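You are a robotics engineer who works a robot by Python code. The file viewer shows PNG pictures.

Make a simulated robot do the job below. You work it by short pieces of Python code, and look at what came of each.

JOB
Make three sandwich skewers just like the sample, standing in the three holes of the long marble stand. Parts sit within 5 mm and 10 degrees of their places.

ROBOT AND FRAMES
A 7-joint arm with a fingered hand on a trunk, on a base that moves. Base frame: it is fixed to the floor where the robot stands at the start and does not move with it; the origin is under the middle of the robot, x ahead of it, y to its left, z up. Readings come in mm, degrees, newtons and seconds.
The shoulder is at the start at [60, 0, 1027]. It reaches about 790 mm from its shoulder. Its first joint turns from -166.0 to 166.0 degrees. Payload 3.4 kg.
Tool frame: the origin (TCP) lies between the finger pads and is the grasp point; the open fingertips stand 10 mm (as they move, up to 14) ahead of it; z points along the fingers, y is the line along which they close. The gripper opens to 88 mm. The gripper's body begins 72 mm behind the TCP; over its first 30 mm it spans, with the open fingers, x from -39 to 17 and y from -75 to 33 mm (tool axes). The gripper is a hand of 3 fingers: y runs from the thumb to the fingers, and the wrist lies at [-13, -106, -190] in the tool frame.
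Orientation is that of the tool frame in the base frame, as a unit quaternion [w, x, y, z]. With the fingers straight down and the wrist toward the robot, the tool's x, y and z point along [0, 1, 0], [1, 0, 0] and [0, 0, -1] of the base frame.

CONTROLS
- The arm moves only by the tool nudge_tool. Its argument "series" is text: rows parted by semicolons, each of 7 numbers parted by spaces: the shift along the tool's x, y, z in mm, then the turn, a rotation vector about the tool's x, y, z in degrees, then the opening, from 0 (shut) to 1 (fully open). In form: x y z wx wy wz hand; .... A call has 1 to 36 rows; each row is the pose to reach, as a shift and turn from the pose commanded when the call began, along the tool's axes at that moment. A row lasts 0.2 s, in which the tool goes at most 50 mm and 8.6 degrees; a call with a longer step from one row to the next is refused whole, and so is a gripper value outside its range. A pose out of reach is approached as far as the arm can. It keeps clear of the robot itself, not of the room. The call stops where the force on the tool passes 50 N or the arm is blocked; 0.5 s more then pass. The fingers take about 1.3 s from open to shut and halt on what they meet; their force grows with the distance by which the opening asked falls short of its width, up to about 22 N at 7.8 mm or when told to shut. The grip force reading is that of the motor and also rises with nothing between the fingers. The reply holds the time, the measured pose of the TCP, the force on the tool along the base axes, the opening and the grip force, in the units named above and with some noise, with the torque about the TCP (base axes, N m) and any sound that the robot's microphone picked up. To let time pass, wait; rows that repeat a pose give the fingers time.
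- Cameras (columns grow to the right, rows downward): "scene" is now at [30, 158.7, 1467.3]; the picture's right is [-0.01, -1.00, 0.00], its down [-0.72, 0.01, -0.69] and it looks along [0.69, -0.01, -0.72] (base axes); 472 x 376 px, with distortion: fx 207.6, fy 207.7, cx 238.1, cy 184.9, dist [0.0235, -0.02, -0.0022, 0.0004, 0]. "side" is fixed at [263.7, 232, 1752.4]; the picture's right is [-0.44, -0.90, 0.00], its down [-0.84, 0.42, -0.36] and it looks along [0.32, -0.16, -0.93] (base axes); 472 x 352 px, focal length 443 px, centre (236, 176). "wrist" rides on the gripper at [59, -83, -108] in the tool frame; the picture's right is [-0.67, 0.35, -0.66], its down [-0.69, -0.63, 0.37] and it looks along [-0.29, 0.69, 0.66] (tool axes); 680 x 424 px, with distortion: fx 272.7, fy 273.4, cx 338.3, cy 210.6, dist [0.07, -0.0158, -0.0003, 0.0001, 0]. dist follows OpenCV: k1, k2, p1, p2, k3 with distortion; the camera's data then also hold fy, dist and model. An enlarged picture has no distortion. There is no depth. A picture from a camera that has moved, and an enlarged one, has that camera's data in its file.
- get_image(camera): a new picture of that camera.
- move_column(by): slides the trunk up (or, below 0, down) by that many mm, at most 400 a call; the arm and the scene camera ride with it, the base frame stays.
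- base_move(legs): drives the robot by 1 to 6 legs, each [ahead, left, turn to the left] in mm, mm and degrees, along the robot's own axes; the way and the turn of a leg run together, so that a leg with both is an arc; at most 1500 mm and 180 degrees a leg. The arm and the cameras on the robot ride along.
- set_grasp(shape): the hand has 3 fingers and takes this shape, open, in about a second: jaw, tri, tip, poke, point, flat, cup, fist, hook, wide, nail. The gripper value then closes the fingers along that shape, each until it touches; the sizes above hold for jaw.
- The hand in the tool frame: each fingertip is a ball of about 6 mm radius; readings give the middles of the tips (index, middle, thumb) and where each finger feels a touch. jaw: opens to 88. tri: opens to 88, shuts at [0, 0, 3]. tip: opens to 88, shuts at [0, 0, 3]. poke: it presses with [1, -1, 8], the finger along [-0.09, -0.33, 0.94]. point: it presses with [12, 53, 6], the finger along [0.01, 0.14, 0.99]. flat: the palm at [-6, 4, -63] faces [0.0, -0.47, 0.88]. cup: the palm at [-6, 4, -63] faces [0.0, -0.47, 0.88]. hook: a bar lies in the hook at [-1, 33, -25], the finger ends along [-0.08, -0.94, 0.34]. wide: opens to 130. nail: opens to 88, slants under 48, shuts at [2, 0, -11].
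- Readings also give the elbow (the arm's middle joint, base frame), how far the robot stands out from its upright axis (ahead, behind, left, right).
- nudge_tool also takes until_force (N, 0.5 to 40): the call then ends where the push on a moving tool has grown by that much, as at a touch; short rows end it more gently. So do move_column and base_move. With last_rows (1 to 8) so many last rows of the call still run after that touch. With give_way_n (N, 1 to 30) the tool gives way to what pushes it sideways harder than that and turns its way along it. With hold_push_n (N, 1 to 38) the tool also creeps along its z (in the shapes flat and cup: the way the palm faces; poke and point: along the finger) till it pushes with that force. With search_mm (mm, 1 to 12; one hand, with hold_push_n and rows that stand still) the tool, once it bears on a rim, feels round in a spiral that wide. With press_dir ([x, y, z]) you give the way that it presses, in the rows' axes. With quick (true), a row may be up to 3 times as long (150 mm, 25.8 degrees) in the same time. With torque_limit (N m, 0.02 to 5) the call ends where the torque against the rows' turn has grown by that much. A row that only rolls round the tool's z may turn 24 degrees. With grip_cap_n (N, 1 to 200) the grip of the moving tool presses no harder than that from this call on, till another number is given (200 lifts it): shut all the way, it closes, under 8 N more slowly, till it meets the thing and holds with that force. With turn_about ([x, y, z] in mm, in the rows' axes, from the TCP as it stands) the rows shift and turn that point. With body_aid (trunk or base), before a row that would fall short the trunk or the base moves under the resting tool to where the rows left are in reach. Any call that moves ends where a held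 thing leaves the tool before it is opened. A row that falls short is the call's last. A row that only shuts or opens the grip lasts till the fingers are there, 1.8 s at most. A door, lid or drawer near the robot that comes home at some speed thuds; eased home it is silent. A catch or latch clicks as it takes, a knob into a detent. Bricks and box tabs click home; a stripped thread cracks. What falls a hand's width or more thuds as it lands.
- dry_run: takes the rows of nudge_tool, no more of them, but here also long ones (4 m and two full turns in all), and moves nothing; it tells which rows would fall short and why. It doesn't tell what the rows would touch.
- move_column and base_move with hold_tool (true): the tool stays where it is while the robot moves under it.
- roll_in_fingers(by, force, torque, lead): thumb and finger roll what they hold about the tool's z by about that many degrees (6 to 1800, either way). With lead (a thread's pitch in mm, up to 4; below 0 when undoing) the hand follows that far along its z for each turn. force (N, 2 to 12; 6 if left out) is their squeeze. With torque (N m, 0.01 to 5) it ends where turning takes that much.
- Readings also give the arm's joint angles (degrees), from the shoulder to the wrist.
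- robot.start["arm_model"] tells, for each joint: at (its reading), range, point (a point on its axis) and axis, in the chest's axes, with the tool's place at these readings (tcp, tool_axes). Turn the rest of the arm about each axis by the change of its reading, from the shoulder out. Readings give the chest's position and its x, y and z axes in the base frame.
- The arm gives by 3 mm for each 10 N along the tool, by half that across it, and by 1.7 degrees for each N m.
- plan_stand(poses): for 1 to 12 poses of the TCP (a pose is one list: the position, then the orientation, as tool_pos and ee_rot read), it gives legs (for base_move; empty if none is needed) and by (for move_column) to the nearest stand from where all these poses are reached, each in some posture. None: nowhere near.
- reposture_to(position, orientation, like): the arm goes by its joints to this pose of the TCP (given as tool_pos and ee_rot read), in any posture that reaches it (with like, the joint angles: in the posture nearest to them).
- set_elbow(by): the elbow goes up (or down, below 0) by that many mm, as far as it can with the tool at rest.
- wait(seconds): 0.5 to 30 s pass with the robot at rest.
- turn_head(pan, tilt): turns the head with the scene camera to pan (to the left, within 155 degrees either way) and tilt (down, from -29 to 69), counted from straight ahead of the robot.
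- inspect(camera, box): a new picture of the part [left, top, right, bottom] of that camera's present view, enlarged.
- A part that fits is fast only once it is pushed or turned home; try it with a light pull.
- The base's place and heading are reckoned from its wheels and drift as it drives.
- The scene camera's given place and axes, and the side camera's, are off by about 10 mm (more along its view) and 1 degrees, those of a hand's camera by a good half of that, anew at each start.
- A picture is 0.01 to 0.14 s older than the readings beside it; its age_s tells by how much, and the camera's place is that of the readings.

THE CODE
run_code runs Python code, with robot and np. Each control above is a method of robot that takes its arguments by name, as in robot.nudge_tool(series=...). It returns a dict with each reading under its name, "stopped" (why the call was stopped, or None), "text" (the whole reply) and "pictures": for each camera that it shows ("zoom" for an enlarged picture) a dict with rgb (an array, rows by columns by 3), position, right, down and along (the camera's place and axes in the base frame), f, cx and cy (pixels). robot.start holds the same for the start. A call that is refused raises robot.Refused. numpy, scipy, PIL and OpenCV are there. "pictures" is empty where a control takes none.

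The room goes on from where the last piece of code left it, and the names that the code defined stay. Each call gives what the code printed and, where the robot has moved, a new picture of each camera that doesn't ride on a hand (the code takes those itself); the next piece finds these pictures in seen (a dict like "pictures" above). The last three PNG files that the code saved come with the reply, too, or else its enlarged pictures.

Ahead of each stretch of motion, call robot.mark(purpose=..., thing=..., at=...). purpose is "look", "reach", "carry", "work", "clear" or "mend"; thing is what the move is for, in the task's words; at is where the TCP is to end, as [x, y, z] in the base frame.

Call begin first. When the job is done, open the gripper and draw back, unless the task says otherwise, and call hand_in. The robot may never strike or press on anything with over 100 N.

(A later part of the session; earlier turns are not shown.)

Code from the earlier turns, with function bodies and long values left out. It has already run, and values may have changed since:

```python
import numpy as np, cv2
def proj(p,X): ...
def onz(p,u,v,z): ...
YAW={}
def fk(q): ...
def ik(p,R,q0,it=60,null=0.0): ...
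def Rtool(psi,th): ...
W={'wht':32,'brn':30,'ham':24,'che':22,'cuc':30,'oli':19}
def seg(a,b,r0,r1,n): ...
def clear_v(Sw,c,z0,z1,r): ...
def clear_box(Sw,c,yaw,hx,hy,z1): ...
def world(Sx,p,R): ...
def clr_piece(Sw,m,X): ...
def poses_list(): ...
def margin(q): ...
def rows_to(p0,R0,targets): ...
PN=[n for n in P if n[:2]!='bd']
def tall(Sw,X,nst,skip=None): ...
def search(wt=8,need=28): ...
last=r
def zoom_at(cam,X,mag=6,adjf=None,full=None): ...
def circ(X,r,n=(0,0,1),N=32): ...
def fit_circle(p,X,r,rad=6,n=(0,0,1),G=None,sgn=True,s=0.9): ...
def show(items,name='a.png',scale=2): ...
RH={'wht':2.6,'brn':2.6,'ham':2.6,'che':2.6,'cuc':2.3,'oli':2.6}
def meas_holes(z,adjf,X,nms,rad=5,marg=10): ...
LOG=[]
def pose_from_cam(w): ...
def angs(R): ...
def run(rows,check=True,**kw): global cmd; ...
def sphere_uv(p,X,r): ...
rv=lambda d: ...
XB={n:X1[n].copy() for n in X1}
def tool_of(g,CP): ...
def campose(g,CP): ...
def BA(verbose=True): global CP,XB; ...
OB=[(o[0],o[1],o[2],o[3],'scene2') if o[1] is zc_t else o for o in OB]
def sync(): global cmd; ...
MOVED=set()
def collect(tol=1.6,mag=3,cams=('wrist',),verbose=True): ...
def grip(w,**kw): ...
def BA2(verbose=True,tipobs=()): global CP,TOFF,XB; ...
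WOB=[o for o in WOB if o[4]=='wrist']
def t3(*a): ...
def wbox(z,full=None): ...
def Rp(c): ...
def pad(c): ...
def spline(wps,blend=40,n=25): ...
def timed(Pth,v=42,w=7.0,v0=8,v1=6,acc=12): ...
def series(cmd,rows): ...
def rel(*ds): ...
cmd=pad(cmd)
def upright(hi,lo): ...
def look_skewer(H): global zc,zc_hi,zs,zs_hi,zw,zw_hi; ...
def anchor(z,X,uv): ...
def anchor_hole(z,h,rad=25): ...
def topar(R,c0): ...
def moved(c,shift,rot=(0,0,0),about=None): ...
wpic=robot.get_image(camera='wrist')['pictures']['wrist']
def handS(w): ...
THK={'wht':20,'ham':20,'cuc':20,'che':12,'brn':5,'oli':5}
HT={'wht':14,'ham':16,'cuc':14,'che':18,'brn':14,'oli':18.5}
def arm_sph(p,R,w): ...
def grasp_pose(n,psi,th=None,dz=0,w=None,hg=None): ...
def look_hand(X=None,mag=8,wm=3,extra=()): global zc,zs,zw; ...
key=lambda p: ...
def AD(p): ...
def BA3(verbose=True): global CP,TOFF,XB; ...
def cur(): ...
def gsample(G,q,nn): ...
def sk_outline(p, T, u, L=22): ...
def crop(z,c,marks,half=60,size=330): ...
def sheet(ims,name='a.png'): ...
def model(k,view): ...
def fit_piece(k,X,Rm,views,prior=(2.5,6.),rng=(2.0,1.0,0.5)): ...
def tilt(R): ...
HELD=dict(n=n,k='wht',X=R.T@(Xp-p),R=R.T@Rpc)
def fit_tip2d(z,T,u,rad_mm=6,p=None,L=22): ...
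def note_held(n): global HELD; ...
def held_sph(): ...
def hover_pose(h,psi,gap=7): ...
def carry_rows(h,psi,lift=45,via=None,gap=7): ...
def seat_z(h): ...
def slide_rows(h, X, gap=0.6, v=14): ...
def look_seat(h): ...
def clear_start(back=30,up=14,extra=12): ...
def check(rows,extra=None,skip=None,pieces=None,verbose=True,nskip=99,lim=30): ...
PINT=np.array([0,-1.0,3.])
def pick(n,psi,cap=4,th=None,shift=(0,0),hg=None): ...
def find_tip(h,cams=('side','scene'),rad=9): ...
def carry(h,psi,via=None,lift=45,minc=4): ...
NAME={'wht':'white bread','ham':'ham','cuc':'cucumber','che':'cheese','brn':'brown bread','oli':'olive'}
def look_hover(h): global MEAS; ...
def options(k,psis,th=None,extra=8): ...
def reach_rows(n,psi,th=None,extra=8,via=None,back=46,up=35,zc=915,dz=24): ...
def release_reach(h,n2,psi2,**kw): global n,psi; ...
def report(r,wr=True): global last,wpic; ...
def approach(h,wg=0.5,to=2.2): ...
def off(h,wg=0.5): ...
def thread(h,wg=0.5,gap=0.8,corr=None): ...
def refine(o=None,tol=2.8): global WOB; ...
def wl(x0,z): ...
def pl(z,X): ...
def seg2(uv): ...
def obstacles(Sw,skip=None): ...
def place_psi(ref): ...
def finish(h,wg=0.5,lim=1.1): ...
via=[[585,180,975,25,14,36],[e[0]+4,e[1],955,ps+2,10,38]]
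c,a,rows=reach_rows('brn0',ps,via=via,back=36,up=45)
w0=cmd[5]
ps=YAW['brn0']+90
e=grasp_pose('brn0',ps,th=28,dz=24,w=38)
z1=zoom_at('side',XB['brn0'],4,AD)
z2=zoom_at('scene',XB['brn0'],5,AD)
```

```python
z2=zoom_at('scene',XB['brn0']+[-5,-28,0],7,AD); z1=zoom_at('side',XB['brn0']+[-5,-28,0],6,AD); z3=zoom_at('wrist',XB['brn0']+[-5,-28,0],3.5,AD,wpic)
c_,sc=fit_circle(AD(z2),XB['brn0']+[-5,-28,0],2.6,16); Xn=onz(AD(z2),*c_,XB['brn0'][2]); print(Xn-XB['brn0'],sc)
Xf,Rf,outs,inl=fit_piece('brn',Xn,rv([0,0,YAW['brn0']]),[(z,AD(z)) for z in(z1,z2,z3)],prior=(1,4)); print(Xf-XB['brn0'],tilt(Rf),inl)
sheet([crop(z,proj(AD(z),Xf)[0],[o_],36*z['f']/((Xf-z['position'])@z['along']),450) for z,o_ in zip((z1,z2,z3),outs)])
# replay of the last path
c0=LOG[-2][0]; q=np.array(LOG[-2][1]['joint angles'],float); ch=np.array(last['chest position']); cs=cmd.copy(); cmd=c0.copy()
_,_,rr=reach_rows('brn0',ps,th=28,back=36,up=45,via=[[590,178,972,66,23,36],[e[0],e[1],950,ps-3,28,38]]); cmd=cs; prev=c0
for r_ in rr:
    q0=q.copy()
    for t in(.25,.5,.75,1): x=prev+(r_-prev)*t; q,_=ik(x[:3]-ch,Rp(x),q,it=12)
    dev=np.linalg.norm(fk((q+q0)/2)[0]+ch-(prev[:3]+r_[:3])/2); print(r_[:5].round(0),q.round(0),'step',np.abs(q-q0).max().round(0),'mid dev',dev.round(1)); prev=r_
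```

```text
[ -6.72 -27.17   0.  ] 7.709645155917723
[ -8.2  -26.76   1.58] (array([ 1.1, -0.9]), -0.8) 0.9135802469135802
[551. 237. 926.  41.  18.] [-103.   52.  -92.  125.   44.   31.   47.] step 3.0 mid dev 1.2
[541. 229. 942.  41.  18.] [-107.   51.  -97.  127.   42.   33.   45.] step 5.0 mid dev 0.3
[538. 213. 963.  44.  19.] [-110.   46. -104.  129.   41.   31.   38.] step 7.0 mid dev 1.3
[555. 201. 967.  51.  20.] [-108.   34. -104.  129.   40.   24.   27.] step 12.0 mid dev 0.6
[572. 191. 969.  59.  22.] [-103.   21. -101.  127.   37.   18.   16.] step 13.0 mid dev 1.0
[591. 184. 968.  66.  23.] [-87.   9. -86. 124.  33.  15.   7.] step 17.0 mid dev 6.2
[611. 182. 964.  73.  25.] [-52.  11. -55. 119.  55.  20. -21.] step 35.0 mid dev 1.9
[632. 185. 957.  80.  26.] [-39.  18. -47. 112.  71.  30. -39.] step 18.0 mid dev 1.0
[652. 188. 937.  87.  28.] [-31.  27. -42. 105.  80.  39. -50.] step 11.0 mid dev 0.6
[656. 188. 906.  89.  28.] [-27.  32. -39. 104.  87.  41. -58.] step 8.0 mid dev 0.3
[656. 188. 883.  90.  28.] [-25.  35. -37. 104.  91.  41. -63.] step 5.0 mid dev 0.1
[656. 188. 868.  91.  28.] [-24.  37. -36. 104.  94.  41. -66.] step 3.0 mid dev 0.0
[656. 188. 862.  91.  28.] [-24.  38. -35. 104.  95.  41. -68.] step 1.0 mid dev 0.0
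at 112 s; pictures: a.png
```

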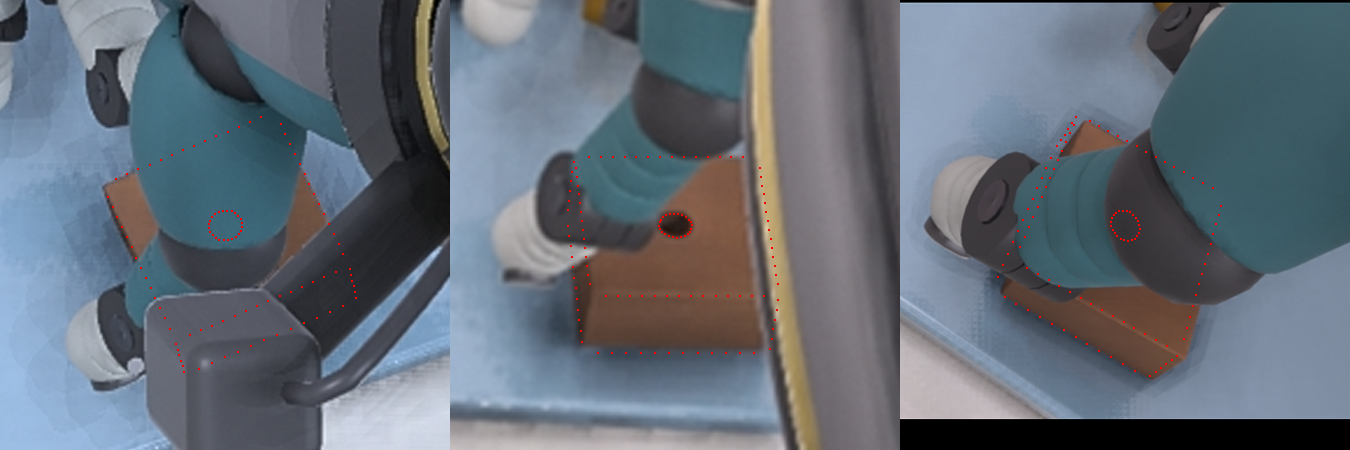

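```python
OB=[o for o in OB if o[0]!='brn0']; WOB=[o for o in WOB if o[0]!='brn0']
XB['brn0']=Xn.copy(); YAW['brn0']=0.0; n='brn0'; psi=90.
sync(); e=grasp_pose(n,psi,th=28,dz=20,w=39); rows=timed(spline([cmd,e]),v=14,v1=4,acc=6); check(rows,pieces=n)
robot.mark(purpose='reach',thing='brown bread',at=[float(v) for v in e[:3]-[0,0,20]])
run(rows)
def locate(n,upd=True):
    # the target as the wrist camera sees it now, against the other landmarks
    k=n[:3]; MOVED.add(n); refine(); MOVED.discard(n); z=zoom_at('wrist',XB[n],3.5,AD,wpic); c,sc=fit_circle(AD(z),XB[n],RH[k],35); X=onz(AD(z),*c,XB[n][2])
    Xf,Rf,outs,inl=fit_piece(k,X,rv([0,0,YAW.get(n,0)]),[(z,AD(z))],prior=(.5,4)); print('target',n,'seen at',(X-XB[n])[:2].round(2),'score',round(sc,1),tilt(Rf),'inl',round(inl,2))
    zs=zoom_at('side',XB[n],6,AD); zc=zoom_at('scene',XB[n],6,AD)
    sheet([crop(z,c,[outs[0],(c,(0,255,0))],190,400)]+[crop(y,proj(AD(y),X)[0],[(proj(AD(y),X),(0,255,0))],150 if y is zs else 110,400) for y in(zs,zc)])
    return X,Rf,sc,inl
X,Rf,sc,inl=locate(n)
```

```text
n 4 clear {'hand:H0': (29, 0), 'hand:pieces': (19, 3)} | q_end [-20.  38. -35. 105.  95.  43. -71.   0.] margin 42.0 max e 0.0
stop: None t 113.7 pos [649.4 161.1 857.2] err [ 0.47 -0.15 -0.3 ] [90.3 28.2  0.2] F [-0.3, 0.1, 0.2] w 37.4 gf 0.1 tips [0.3, 24.5, 4.4] [0.1, -25.9, 2.9] q [-20.  39. -36. 105.  96.  44. -71.] elb z 1213.6
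refine 4 landmarks [ 0.03  0.02  0.14 -0.04  0.02  0.08] rms 0.18
target brn0 seen at [-0.74  1.74] score 6.1 (array([-0.3,  0.2]), -0.9) inl 0.85
at 114 s; pictures: scene, side, a.png
```

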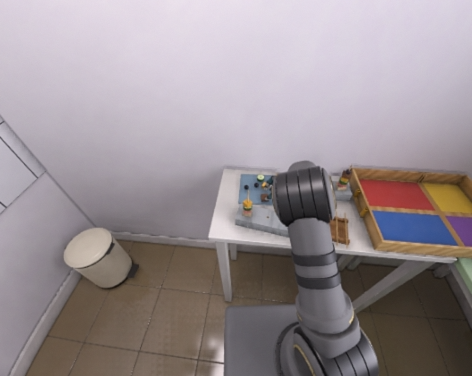

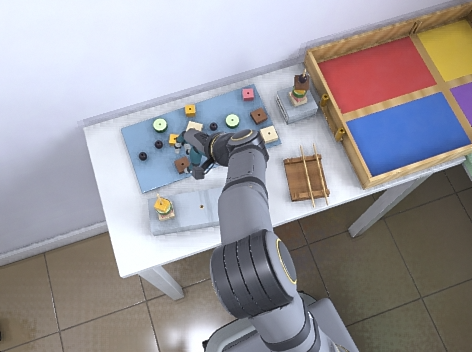

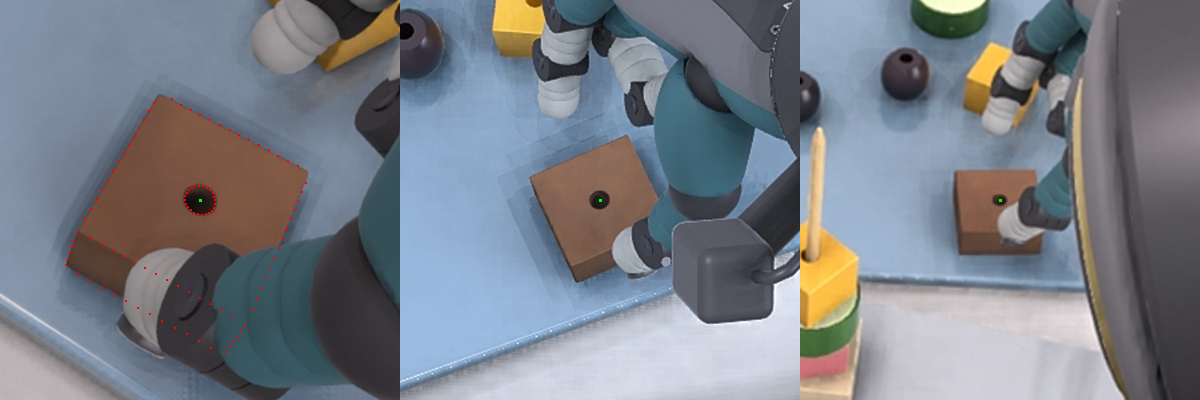

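```python
XB[n]=X; YAW[n]=-0.7; psi=89.5
im=pick(n,psi,th=28); ims=find_tip('H0'); sheet([im]+ims,'b.png')
assert last['width']>18
carry('H0',place_psi(57))
```

```text
descend [ -1.59   1.   -19.67  -0.5    0.  ]
stop: None t 116.3 pos [646.5 162.9 837.9] err [-1.68 -0.08  0.4 ] [89.6 28.1  0.2] F [0.0, -0.1, 0.8] w 28.2 gf 4.0 tips [0.0, 19.6, 2.6] [-0.3, -19.9, 3.0] q [-19.  41. -34. 106. 100.  43. -75.] elb z 1207.2
  >> touch: [[0.0, 15.7, 3.2], -, [0.1, -14.9, 1.8]]
refine 3 landmarks [0.92 1.97 0.04 0.01 0.01 0.02] rms 0.31
held [ 2.62 -0.43 -1.22] moved by [-0.16 -0.13] score 5.0
tip H0 [ -0.23  -1.33 120.3 ] agree True {'side': ([-0.28, -1.37], 4.2), 'scene': ([-0.12, -1.24], 4.7)}
n 11 clear {'hand:H0': (22, 7), 'hand:pieces': (14, 0), 'held:H0': (22, 7), 'hand:H0own': (17, 10), 'held:H0own': (5, 10)} | q_end [-54. -11. -34. 129. -54.  25. 103.   0.] margin 18.0 max e 0.0
stop: None t 119.3 pos [552.4 237.7 998.8] err [-1.93 -0.59 -0.42] [57.5 28.1  0.3] F [0.3, 0.3, 0.0] w 27.4 gf 4.1 tips [0.0, 19.6, 2.6] [-0.3, -19.9, 3.0] q [-52. -11. -32. 130. -53.  24. 103.] elb z 1288.4
  >> touch: [[0.2, 15.0, 3.1], -, [-0.1, -15.5, 2.2]]
refine 7 landmarks [ 0.48 -1.62  0.82 -0.05 -0.02  0.01] rms 0.15
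bottom hole - tip: wrist [-0.47 -0.13  6.81] 6.5 fixed [-0.14  0.33  6.81] 0.86 | top pred [-0.38 -0.13 20.8 ] tilt (array([-0.9,  0.4]), -32.3) inl 0.85
at 119 s; pictures: scene, side, b.png, a.png
```

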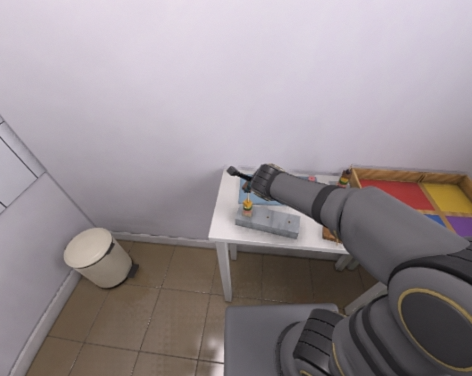

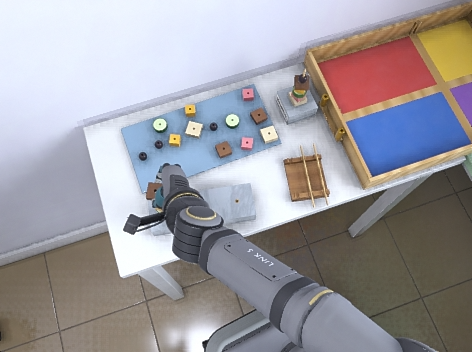

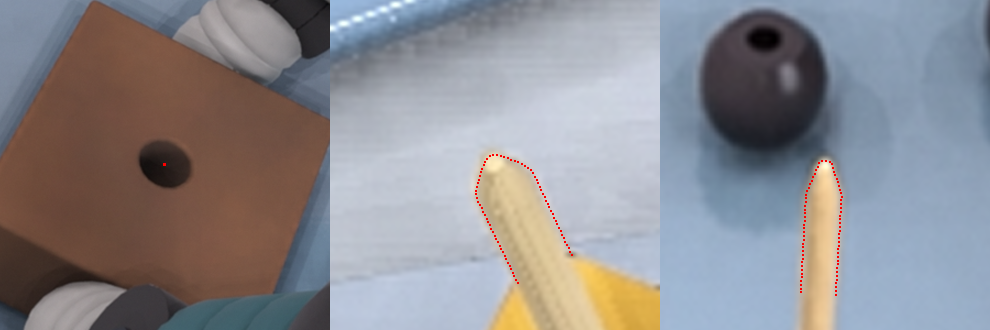

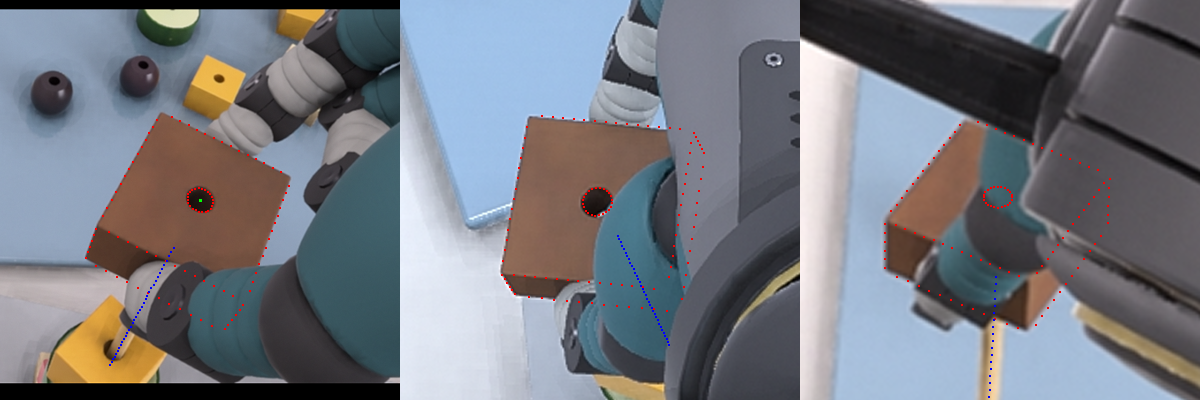

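```python
finish('H0',0.4)
for th in(14,24): print(th); options('oli',[50,65,80,95,110],th=th)
```

```text
n 11 clear {'hand:H0own': (12, 10)} | q_end [-48.  -1. -29. 134. -80.  14. 134.   0.] margin 13.0 max e 0.0
stop: None t 122.1 pos [554.2 239.7 935. ] err [-0.33  0.27  0.29] [57.5 28.2  0.2] F [-0.4, 1.3, -0.8] w 27.4 gf 3.8 tips [0.0, 19.6, 2.6] [-0.3, -19.9, 3.0] q [-46.  -0. -29. 134. -81.  13. 135.] elb z 1286.4
  >> touch: [[-0.3, 14.8, 3.8], -, [0.4, -15.2, 2.2]]
top - seat [-0.33  0.77  0.94]
14
oli0 50: pc 10 oli1 tall 2 wall 94 | 65: pc 17 oli1 tall 0 wall 90 | 80: pc 19 oli1 tall 18 wall 88 | 95: pc 21 oli1 tall 28 wall 87 | 110: pc 24 oli1 tall 23 wall 85
oli1 50: pc 4 cuc1 tall 12 wall 78 | 65: pc 3 cuc1 tall 28 wall 73 | 80: pc 4 cuc1 tall 43 wall 71 | 95: pc 9 cuc1 tall 37 wall 70 | 110: pc 8 che0 tall 44 wall 68
oli2 50: pc 16 cuc2 tall 98 wall 75 | 65: pc 17 brn1 tall 97 wall 70 | 80: pc 17 brn1 tall 105 wall 68 | 95: pc 13 wht1 tall 92 wall 67 | 110: pc 8 wht1 tall 72 wall 65
24
oli0 50: pc 8 oli1 tall -20 wall 98 | 65: pc 13 oli1 tall 0 wall 92 | 80: pc 13 oli1 tall 33 wall 88 | 95: pc 15 oli1 tall 29 wall 86 | 110: pc 18 oli1 tall 35 wall 82
oli1 50: pc 5 cuc1 tall 8 wall 81 | 65: pc 3 cuc1 tall 41 wall 75 | 80: pc 4 cuc1 tall 44 wall 71 | 95: pc 7 cuc1 tall 50 wall 69 | 110: pc 6 che0 tall 64 wall 65
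oli2 50: pc 15 cuc2 tall 103 wall 78 | 65: pc 16 brn1 tall 110 wall 72 | 80: pc 16 brn1 tall 90 wall 68 | 95: pc 13 wht1 tall 68 wall 66 | 110: pc 8 wht1 tall 38 wall 62
at 122 s; pictures: scene, side, b.png, a.png
```

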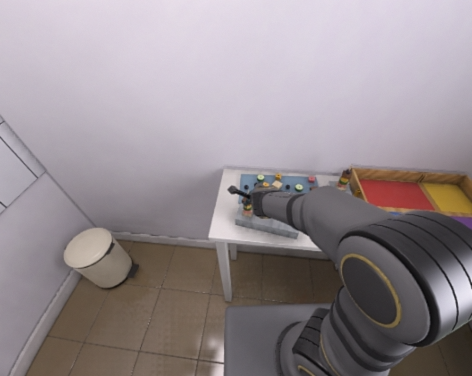

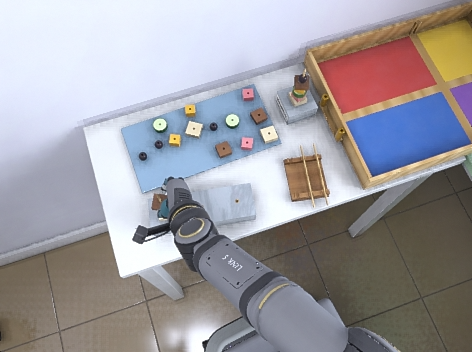

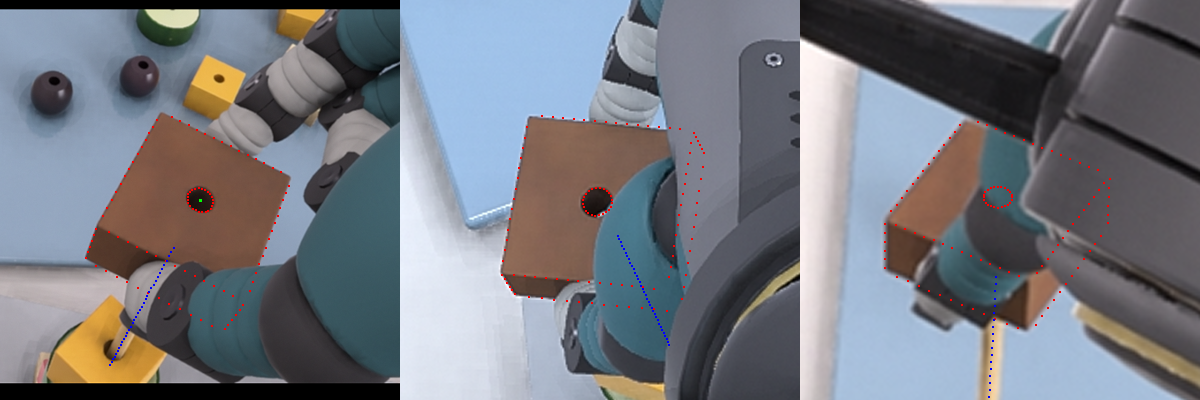

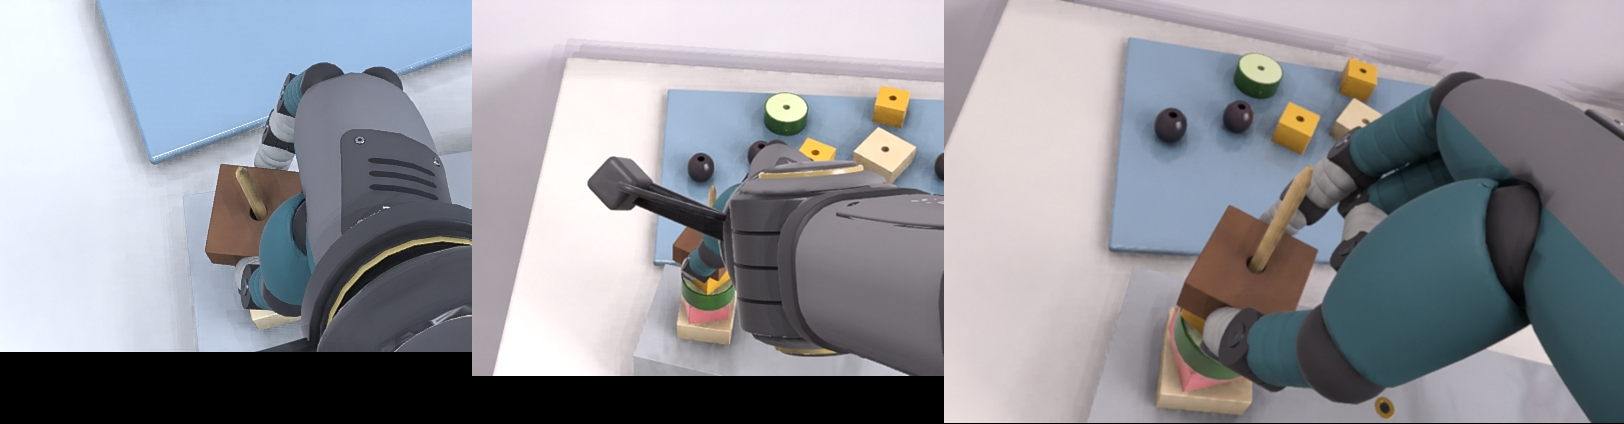

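```python
def release_reach(h,n2,psi2,**kw):
    global n,psi,LOC
    sync(); c,a,rows=reach_rows(n2,psi2,**kw); w0=cmd[5]; cmd[5]=c[5]; w_=check(rows,pieces=n2,skip=h,nskip=3); cmd[5]=w0
    bad={k:v for k,v in w_.items() if v[0]<10 and k[1] in('H0','H1','H2','sample','tray','wall')}; assert not bad,bad
    t=robot.dry_run(series=series(cmd,rows))['text']; assert t.startswith('every row'),t
    robot.mark(purpose='clear',thing=NAME[HELD['k']],at=[float(v) for v in a[:3]]); grip(c[5])
    robot.mark(purpose='reach',thing=NAME[n2[:3]],at=[float(v) for v in rows[-1][:3]-[0,0,24]])
    run(rows); n=n2; psi=psi2; LOC=locate(n)
THK['oli']=18
release_reach('H0','oli1',97,back=36,up=42,via=[[625,188,975,78,23,33],[XB['oli1'][0],XB['oli1'][1],935,95,18,28]])
z=zoom_at('wrist',XB['oli1']-[0,0,9],7,AD,wpic); X=LOC[0]; v=AD(z)['position']-X; v/=np.linalg.norm(v)
show([(z,[q for q in proj(AD(z),model('oli',v)[0]+X)])],'b.png')
```

```text
n 12 clear {'hand:H0own': (18, 0), 'hand:pieces': (19, 11), 'hand:H0': (17, 3)} | q_end [-145.  -56. -130.   82.  -36.   24.   15.    0.] margin 11.0 max e 0.0
stop: None t 123.6 pos [554.2 239.7 935.1] err [-0.03 -0.69  0.24] [57.5 28.2  0.2] F [-0.3, -1.0, -0.3] w 41.8 gf 0.1 tips [-0.5, 27.2, 3.2] [-0.1, -26.8, 1.9] q [-46.  -0. -29. 134. -81.  13. 135.] elb z 1286.4
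stop: None t 127.1 pos [719.2 190.2 861.3] err [ 1.01 -2.06 -0.58] [97.  17.8 -0.2] F [0.1, 0.2, 0.2] w 28.1 gf 0.1 tips [0.4, 20.1, 3.2] [0.5, -19.3, 2.5] q [-142.  -59. -125.   82.  -45.   26.   20.] elb z 1144.7
refine 3 landmarks [ 0.99  0.63 -0.16 -0.02 -0.01  0.04] rms 0.3
target oli1 seen at [-0.02 -0.08] score 6.9 (array([-1.1,  0.4]), -0.2) inl 0.97
at 127 s; pictures: scene, side, a.png, b.png
```

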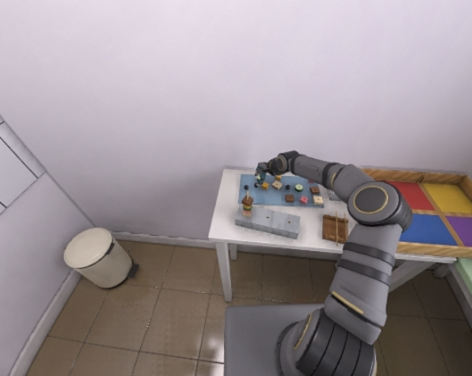

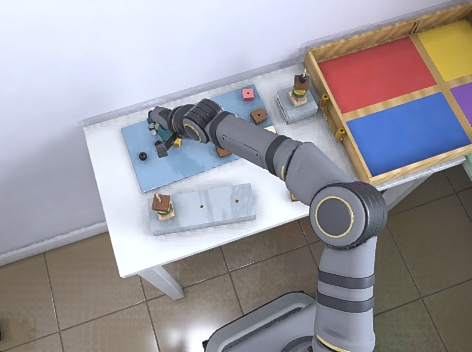

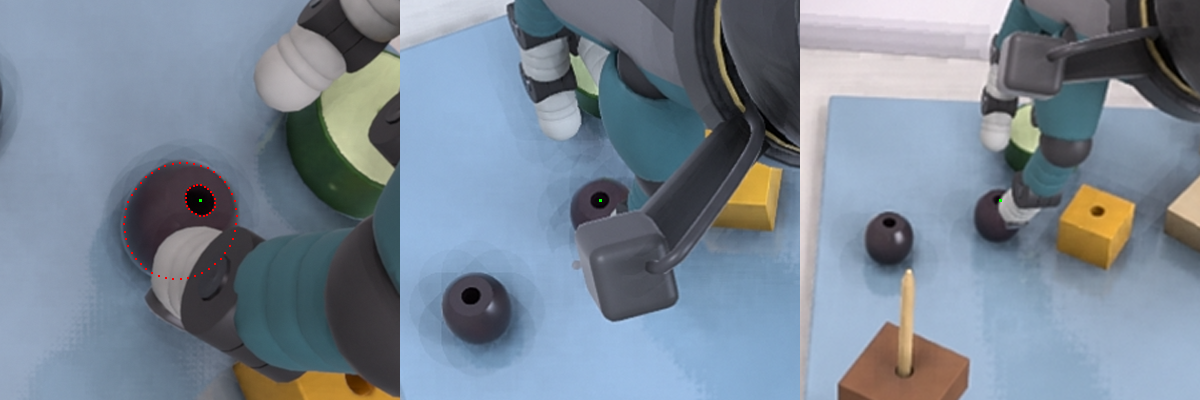

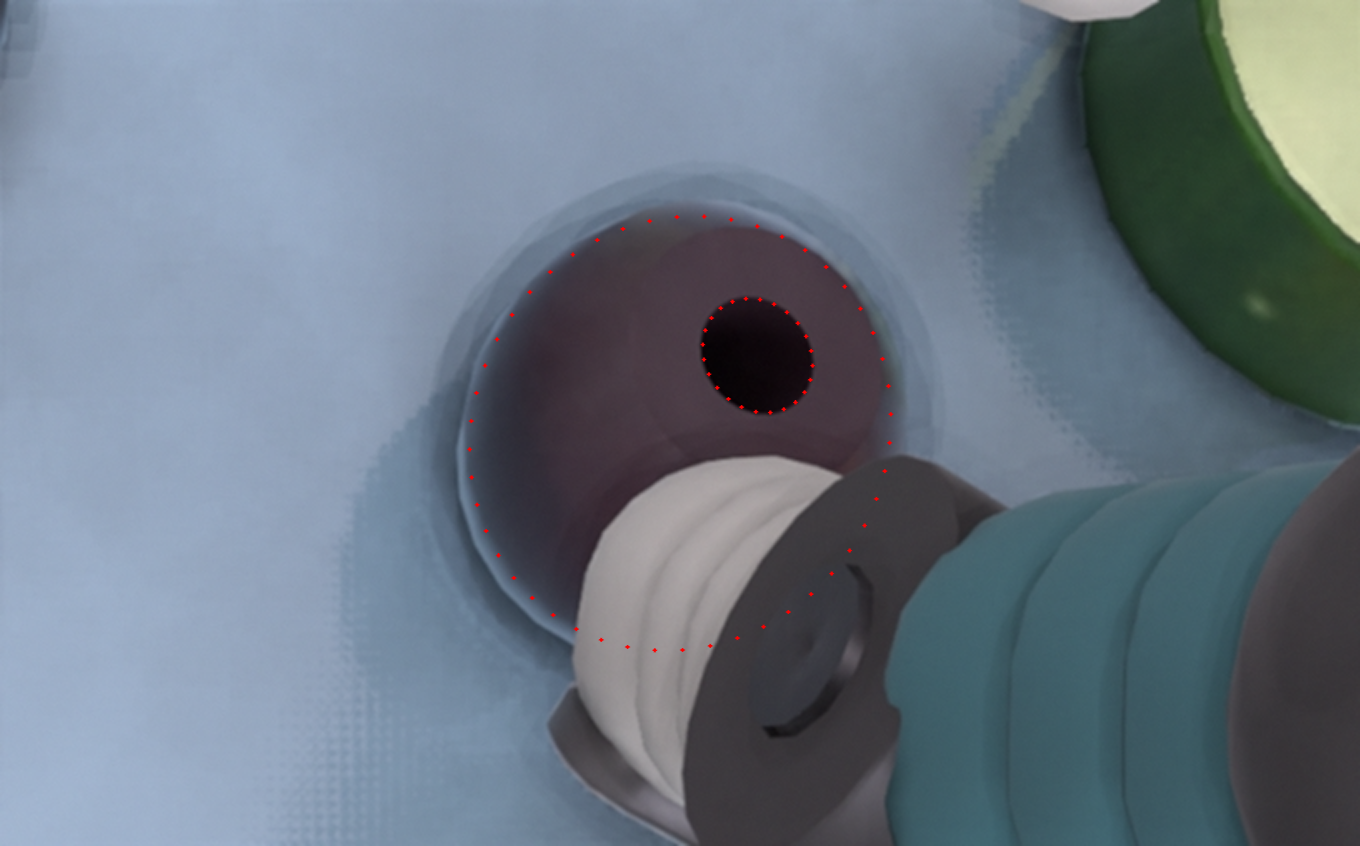

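```python
W['oli']=20; HT['oli']=18; OLI=(9.8,11.2)
def pick_olive(n,psi):
    global PINT
    T_=np.array(last['fingertips']); P0=PINT; PINT=np.array([0.3,-0.3,2.9]); sync(); e=grasp_pose(n,psi,w=cmd[5],hg=9.0); PINT=P0; d=e-cmd
    run(np.array([cmd+d*np.array([a,a,b,a,a,a,a]) for a,b in((.5,.15),(.9,.45),(1,.75),(1,.93),(1,1))]))
    refine(); p,R=cur(); err=(p+R@[0.3,-0.3,2.9])-(XB[n]-[0,0,9]); a=np.radians(psi); ea=err[:2]@[np.cos(a),np.sin(a)]; eb=err[:2]@[np.sin(a),-np.cos(a)]; print('pinch - centre: along',round(ea,2),'across',round(eb,2),'up',round(err[2],2))
    sync(); c=cmd.copy(); rows=[]
    if np.hypot(ea,err[2])>1.0 or abs(eb)>1.6: c[:3]-=err*0.85; rows=[c.copy(),c.copy()]
    c[5]=0; run(np.array(rows+[c]),grip_cap_n=2.5); MOVED.add(n); refine(); im=note_held(n); sync(); return im
im=pick_olive(n,psi); ims=find_tip('H0'); sheet([im]+ims,'b.png'); look_hand()
```

```text
stop: None t 128.5 pos [717.6 191.9 838.8] err [ 0.08 -0.02  0.91] [97.  17.8 -0.2] F [0.2, 0.2, 0.1] w 28.1 gf 0.0 tips [0.4, 20.1, 3.2] [0.5, -19.3, 2.5] q [-144.  -61. -127.   82.  -46.   23.   21.] elb z 1135.5
refine 3 landmarks [ 0.28  0.41 -0.28 -0.01 -0.    0.01] rms 0.18
pinch - centre: along 0.21 across 0.33 up 1.07
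stop: None t 130.1 pos [717.8 190.7 837.2] err [ 0.22 -1.27 -0.86] [97.  17.8 -0.2] F [-0.3, -0.1, -0.4] w 14.6 gf 2.8 tips [0.2, 13.6, 2.8] [0.0, -13.0, 3.4] q [-144.  -61. -127.   82.  -46.   23.   21.] elb z 1135.2
  >> touch: [[-0.7, 10.2, 2.8], -, [-0.2, -8.4, 2.7]]
refine 2 landmarks [ 1.62 -1.01  0.91 -0.07 -0.    0.15] rms 0.47
held [ 3.68  0.46 -6.24] moved by [1.16 0.12] score 6.1
tip H0 [  0.    -0.32 120.3 ] agree True {'side': ([0.03, -0.28], 3.7), 'scene': ([-0.04, -0.39], 4.9)}
at 130 s; pictures: scene, side, b.png, a.png
```

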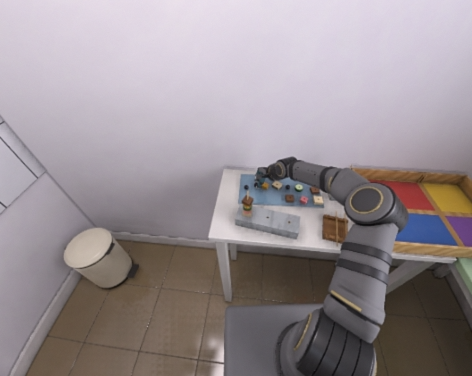

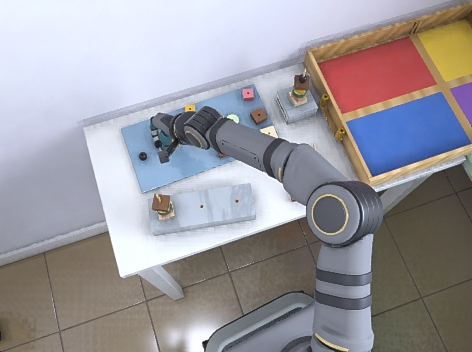

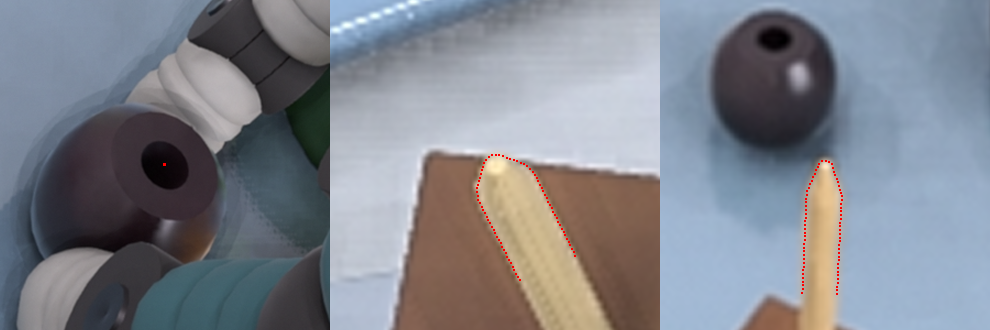

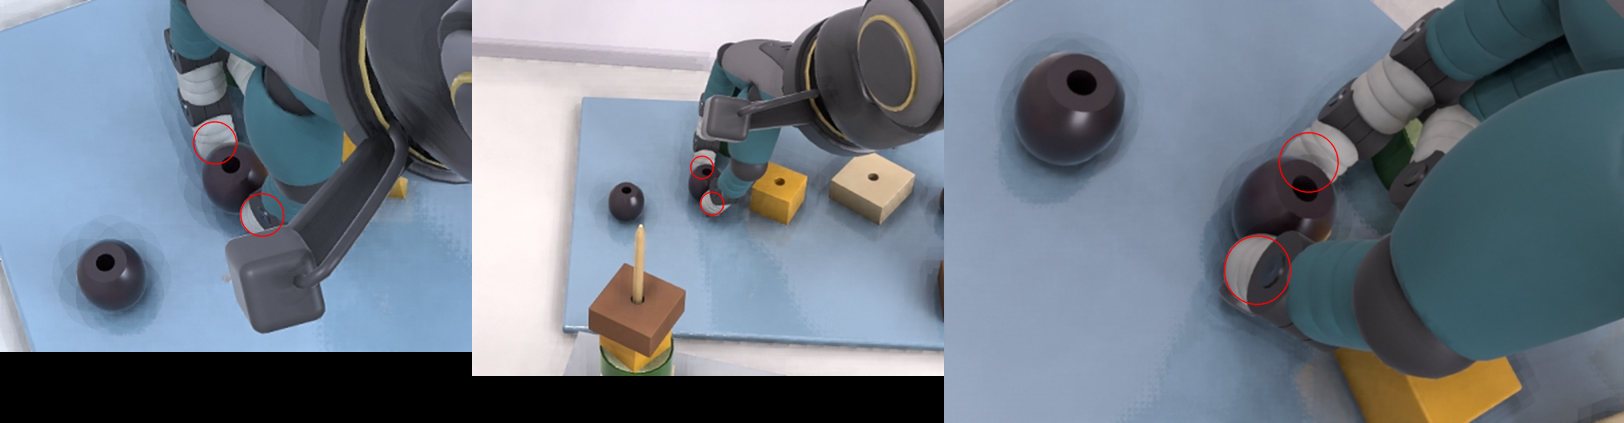

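```python
_model=model
def model(k,view):
    Pts,Tg,Wt=_model(k,view)
    if k=='oli':
        t=np.arange(32)*np.pi/16; Pts=np.vstack([Pts,np.c_[5.85*np.cos(t),5.85*np.sin(t),0*t]]); Tg=np.vstack([Tg,np.c_[-np.sin(t),np.cos(t),0*t]]); Wt=np.r_[Wt,np.full(32,.7)]
    return Pts,Tg,Wt
carry('H0',97)
```

```text
n 12 clear {'hand:H0': (22, 8), 'hand:pieces': (11, 0), 'held:H0': (24, 8), 'held:pieces': (15, 0), 'hand:H0own': (13, 11), 'held:H0own': (5, 11)} | q_end [-96. -25. -79. 120. -27.  27.  28.   0.] margin 21.0 max e 0.0
stop: None t 133.0 pos [553.6 239.4 999.3] err [-1.27  0.02  0.84] [97.  17.8 -0.2] F [-1.0, 0.2, 0.6] w 14.4 gf 2.4 tips [0.2, 13.6, 2.8] [0.0, -13.0, 3.4] q [-95. -24. -79. 120. -24.  27.  26.] elb z 1267.5
  >> touch: [[-0.1, 10.0, 3.6], -, [-0.1, -8.2, 3.1]]
refine 7 landmarks [ 0.33 -0.55  0.33 -0.05 -0.02  0.01] rms 0.17
bottom hole - tip: wrist [-1.29 -0.79  7.71] 7.0 fixed [-1.45 -0.48  7.71] 0.96 | top pred [-1.24 -0.31 25.7 ] tilt (array([1. , 1.5]), -2.9) inl 0.9
at 133 s; pictures: scene, side, a.png
```

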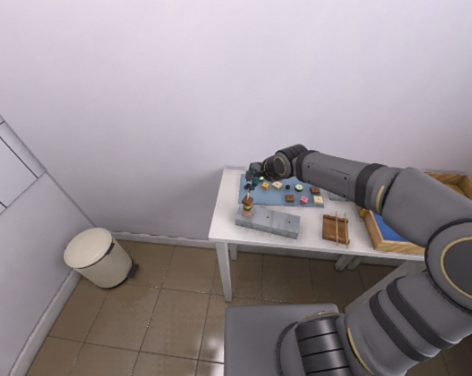

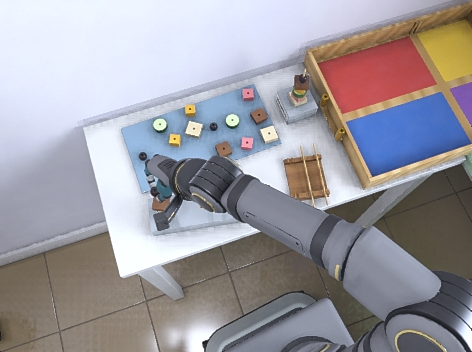

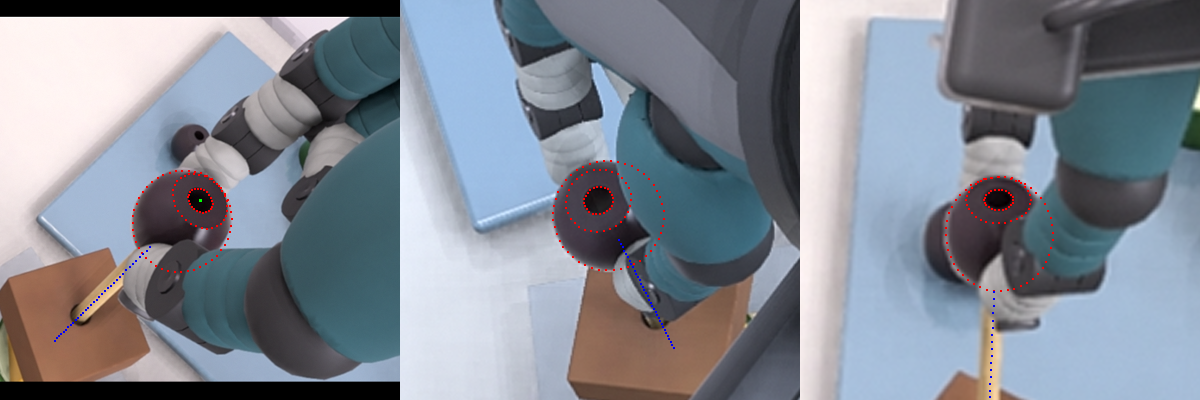

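```python
finish('H0',0.5)
```

```text
stop: None t 133.8 pos [555.1 239.2 993.4] err [ 0.13 -0.47 -0.25] [97.  17.8 -0.2] F [0.1, -0.2, 0.4] w 14.4 gf 1.8 tips [0.2, 13.6, 2.8] [0.0, -13.0, 3.4] q [-97. -24. -81. 120. -24.  26.  26.] elb z 1268.7
  >> touch: [[0.5, 10.2, 2.4], -, [-0.1, -8.5, 2.8]]
refine 7 landmarks [ 0.07  0.22  0.19 -0.01 -0.    0.01] rms 0.14
bottom hole - tip: wrist [-0.04 -0.18  2.22] 6.9 fixed [-0.12  0.16  2.22] 0.94 | top pred [ 0.11  0.38 20.21] tilt (array([1.4, 1.8]), -1.9) inl 0.93
off 0.08253520138599793
n 9 clear {'hand:H0own': (7, 3)} | q_end [-106.  -23.  -93.  125.  -26.   17.   26.    0.] margin 22.0 max e 0.0
stop: None t 136.0 pos [554.6 240.7 947.4] err [-0.42  0.64 -0.55] [97.  17.8 -0.2] F [-0.4, -0.4, 0.1] w 14.4 gf 2.7 tips [0.2, 13.6, 2.8] [0.0, -13.0, 3.4] q [-107.  -22.  -93.  124.  -25.   17.   26.] elb z 1268.3
  >> touch: [[-0.5, 9.7, 3.6], -, [0.0, -7.8, 3.0]]
top - seat [-0.62  1.33  0.7 ]
at 136 s; pictures: scene, side, b.png, a.png
```

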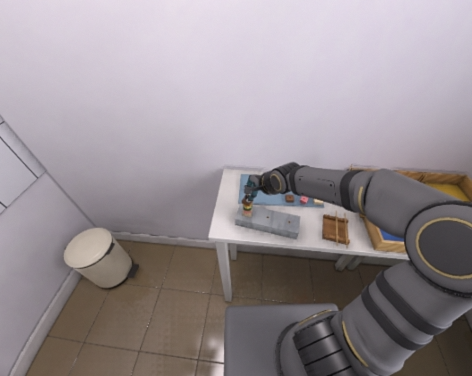

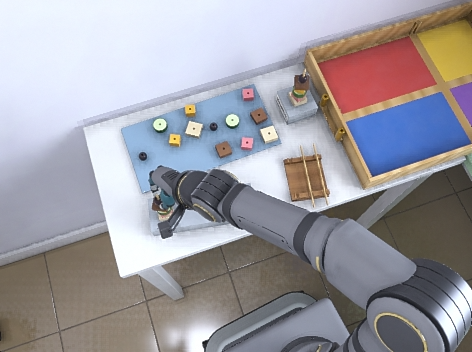

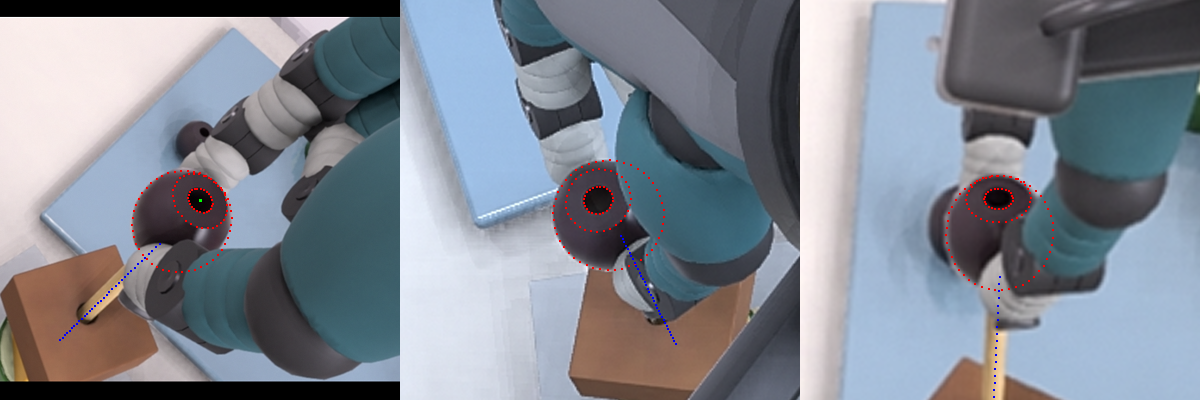

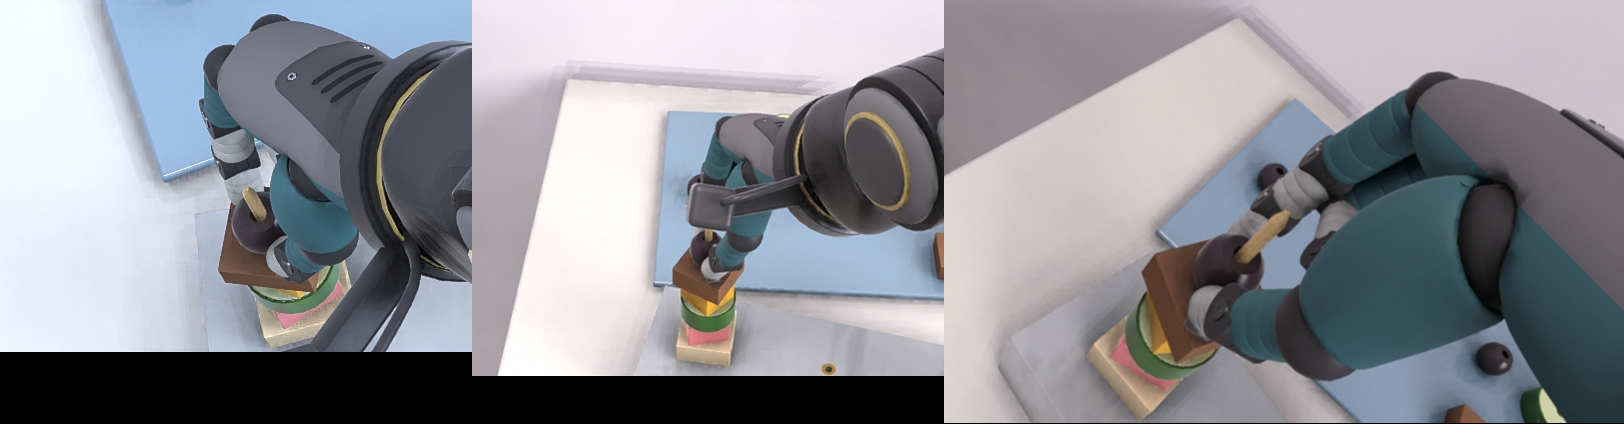

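```python
Xr=np.array([500,-85,838.])
zs=zoom_at('side',Xr,4,AD); zc=zoom_at('scene',Xr,5,AD)
mk=lambda z:[proj(AD(z),XB[k]) for k in('s1n','s1f','s2n','s2f','rk_nl0','rk_nr0','rk_fl','rk_fr')]
show([(z,mk(z)) for z in(zs,zc)],'a.png')
show([(z,[]) for z in(zs,zc)],'b.png')
print(last['text'])
```

```text
time_s: 136.0
tool_pos: [554.6, 240.7, 947.4]
ee_rot: [-0.117, 0.655, 0.74, 0.101]
wrist_force: [-0.4, -0.4, 0.1]
moment: [0.02, 0.0, -0.02]
width: 14.4
gripper_force: 2.7
shape: tip
fingertips: [[0.2, 13.6, 2.8], [-7.8, -2.4, -42.1], [0.0, -13.0, 3.4]]
touch: [[-0.5, 9.7, 3.6], -, [0.0, -7.8, 3.0]]
joint angles: [-106.7, -22.5, -93.3, 124.2, -25.3, 17.1, 26.1]
elbow: [206.2, 36.9, 1268.3]
joints allow a turn about the tool's z of: [140.0, -190.0]
trunk travel left (down, up): [-500.0, 90.0]
robot x, y, heading: [82.1, 125.8, 0.3]
stands out: [510.0, 263.0, 279.0, 278.0]
chest position: [84.7, 127.4, 1026.5]
chest axes: [[1.0, -0.0003, 0.0003], [0.0003, 1.0, -0.0005], [-0.0003, 0.0005, 1.0]]
head pan, tilt: [-0.8, 46.0]
at 136 s; pictures: a.png, b.png
```

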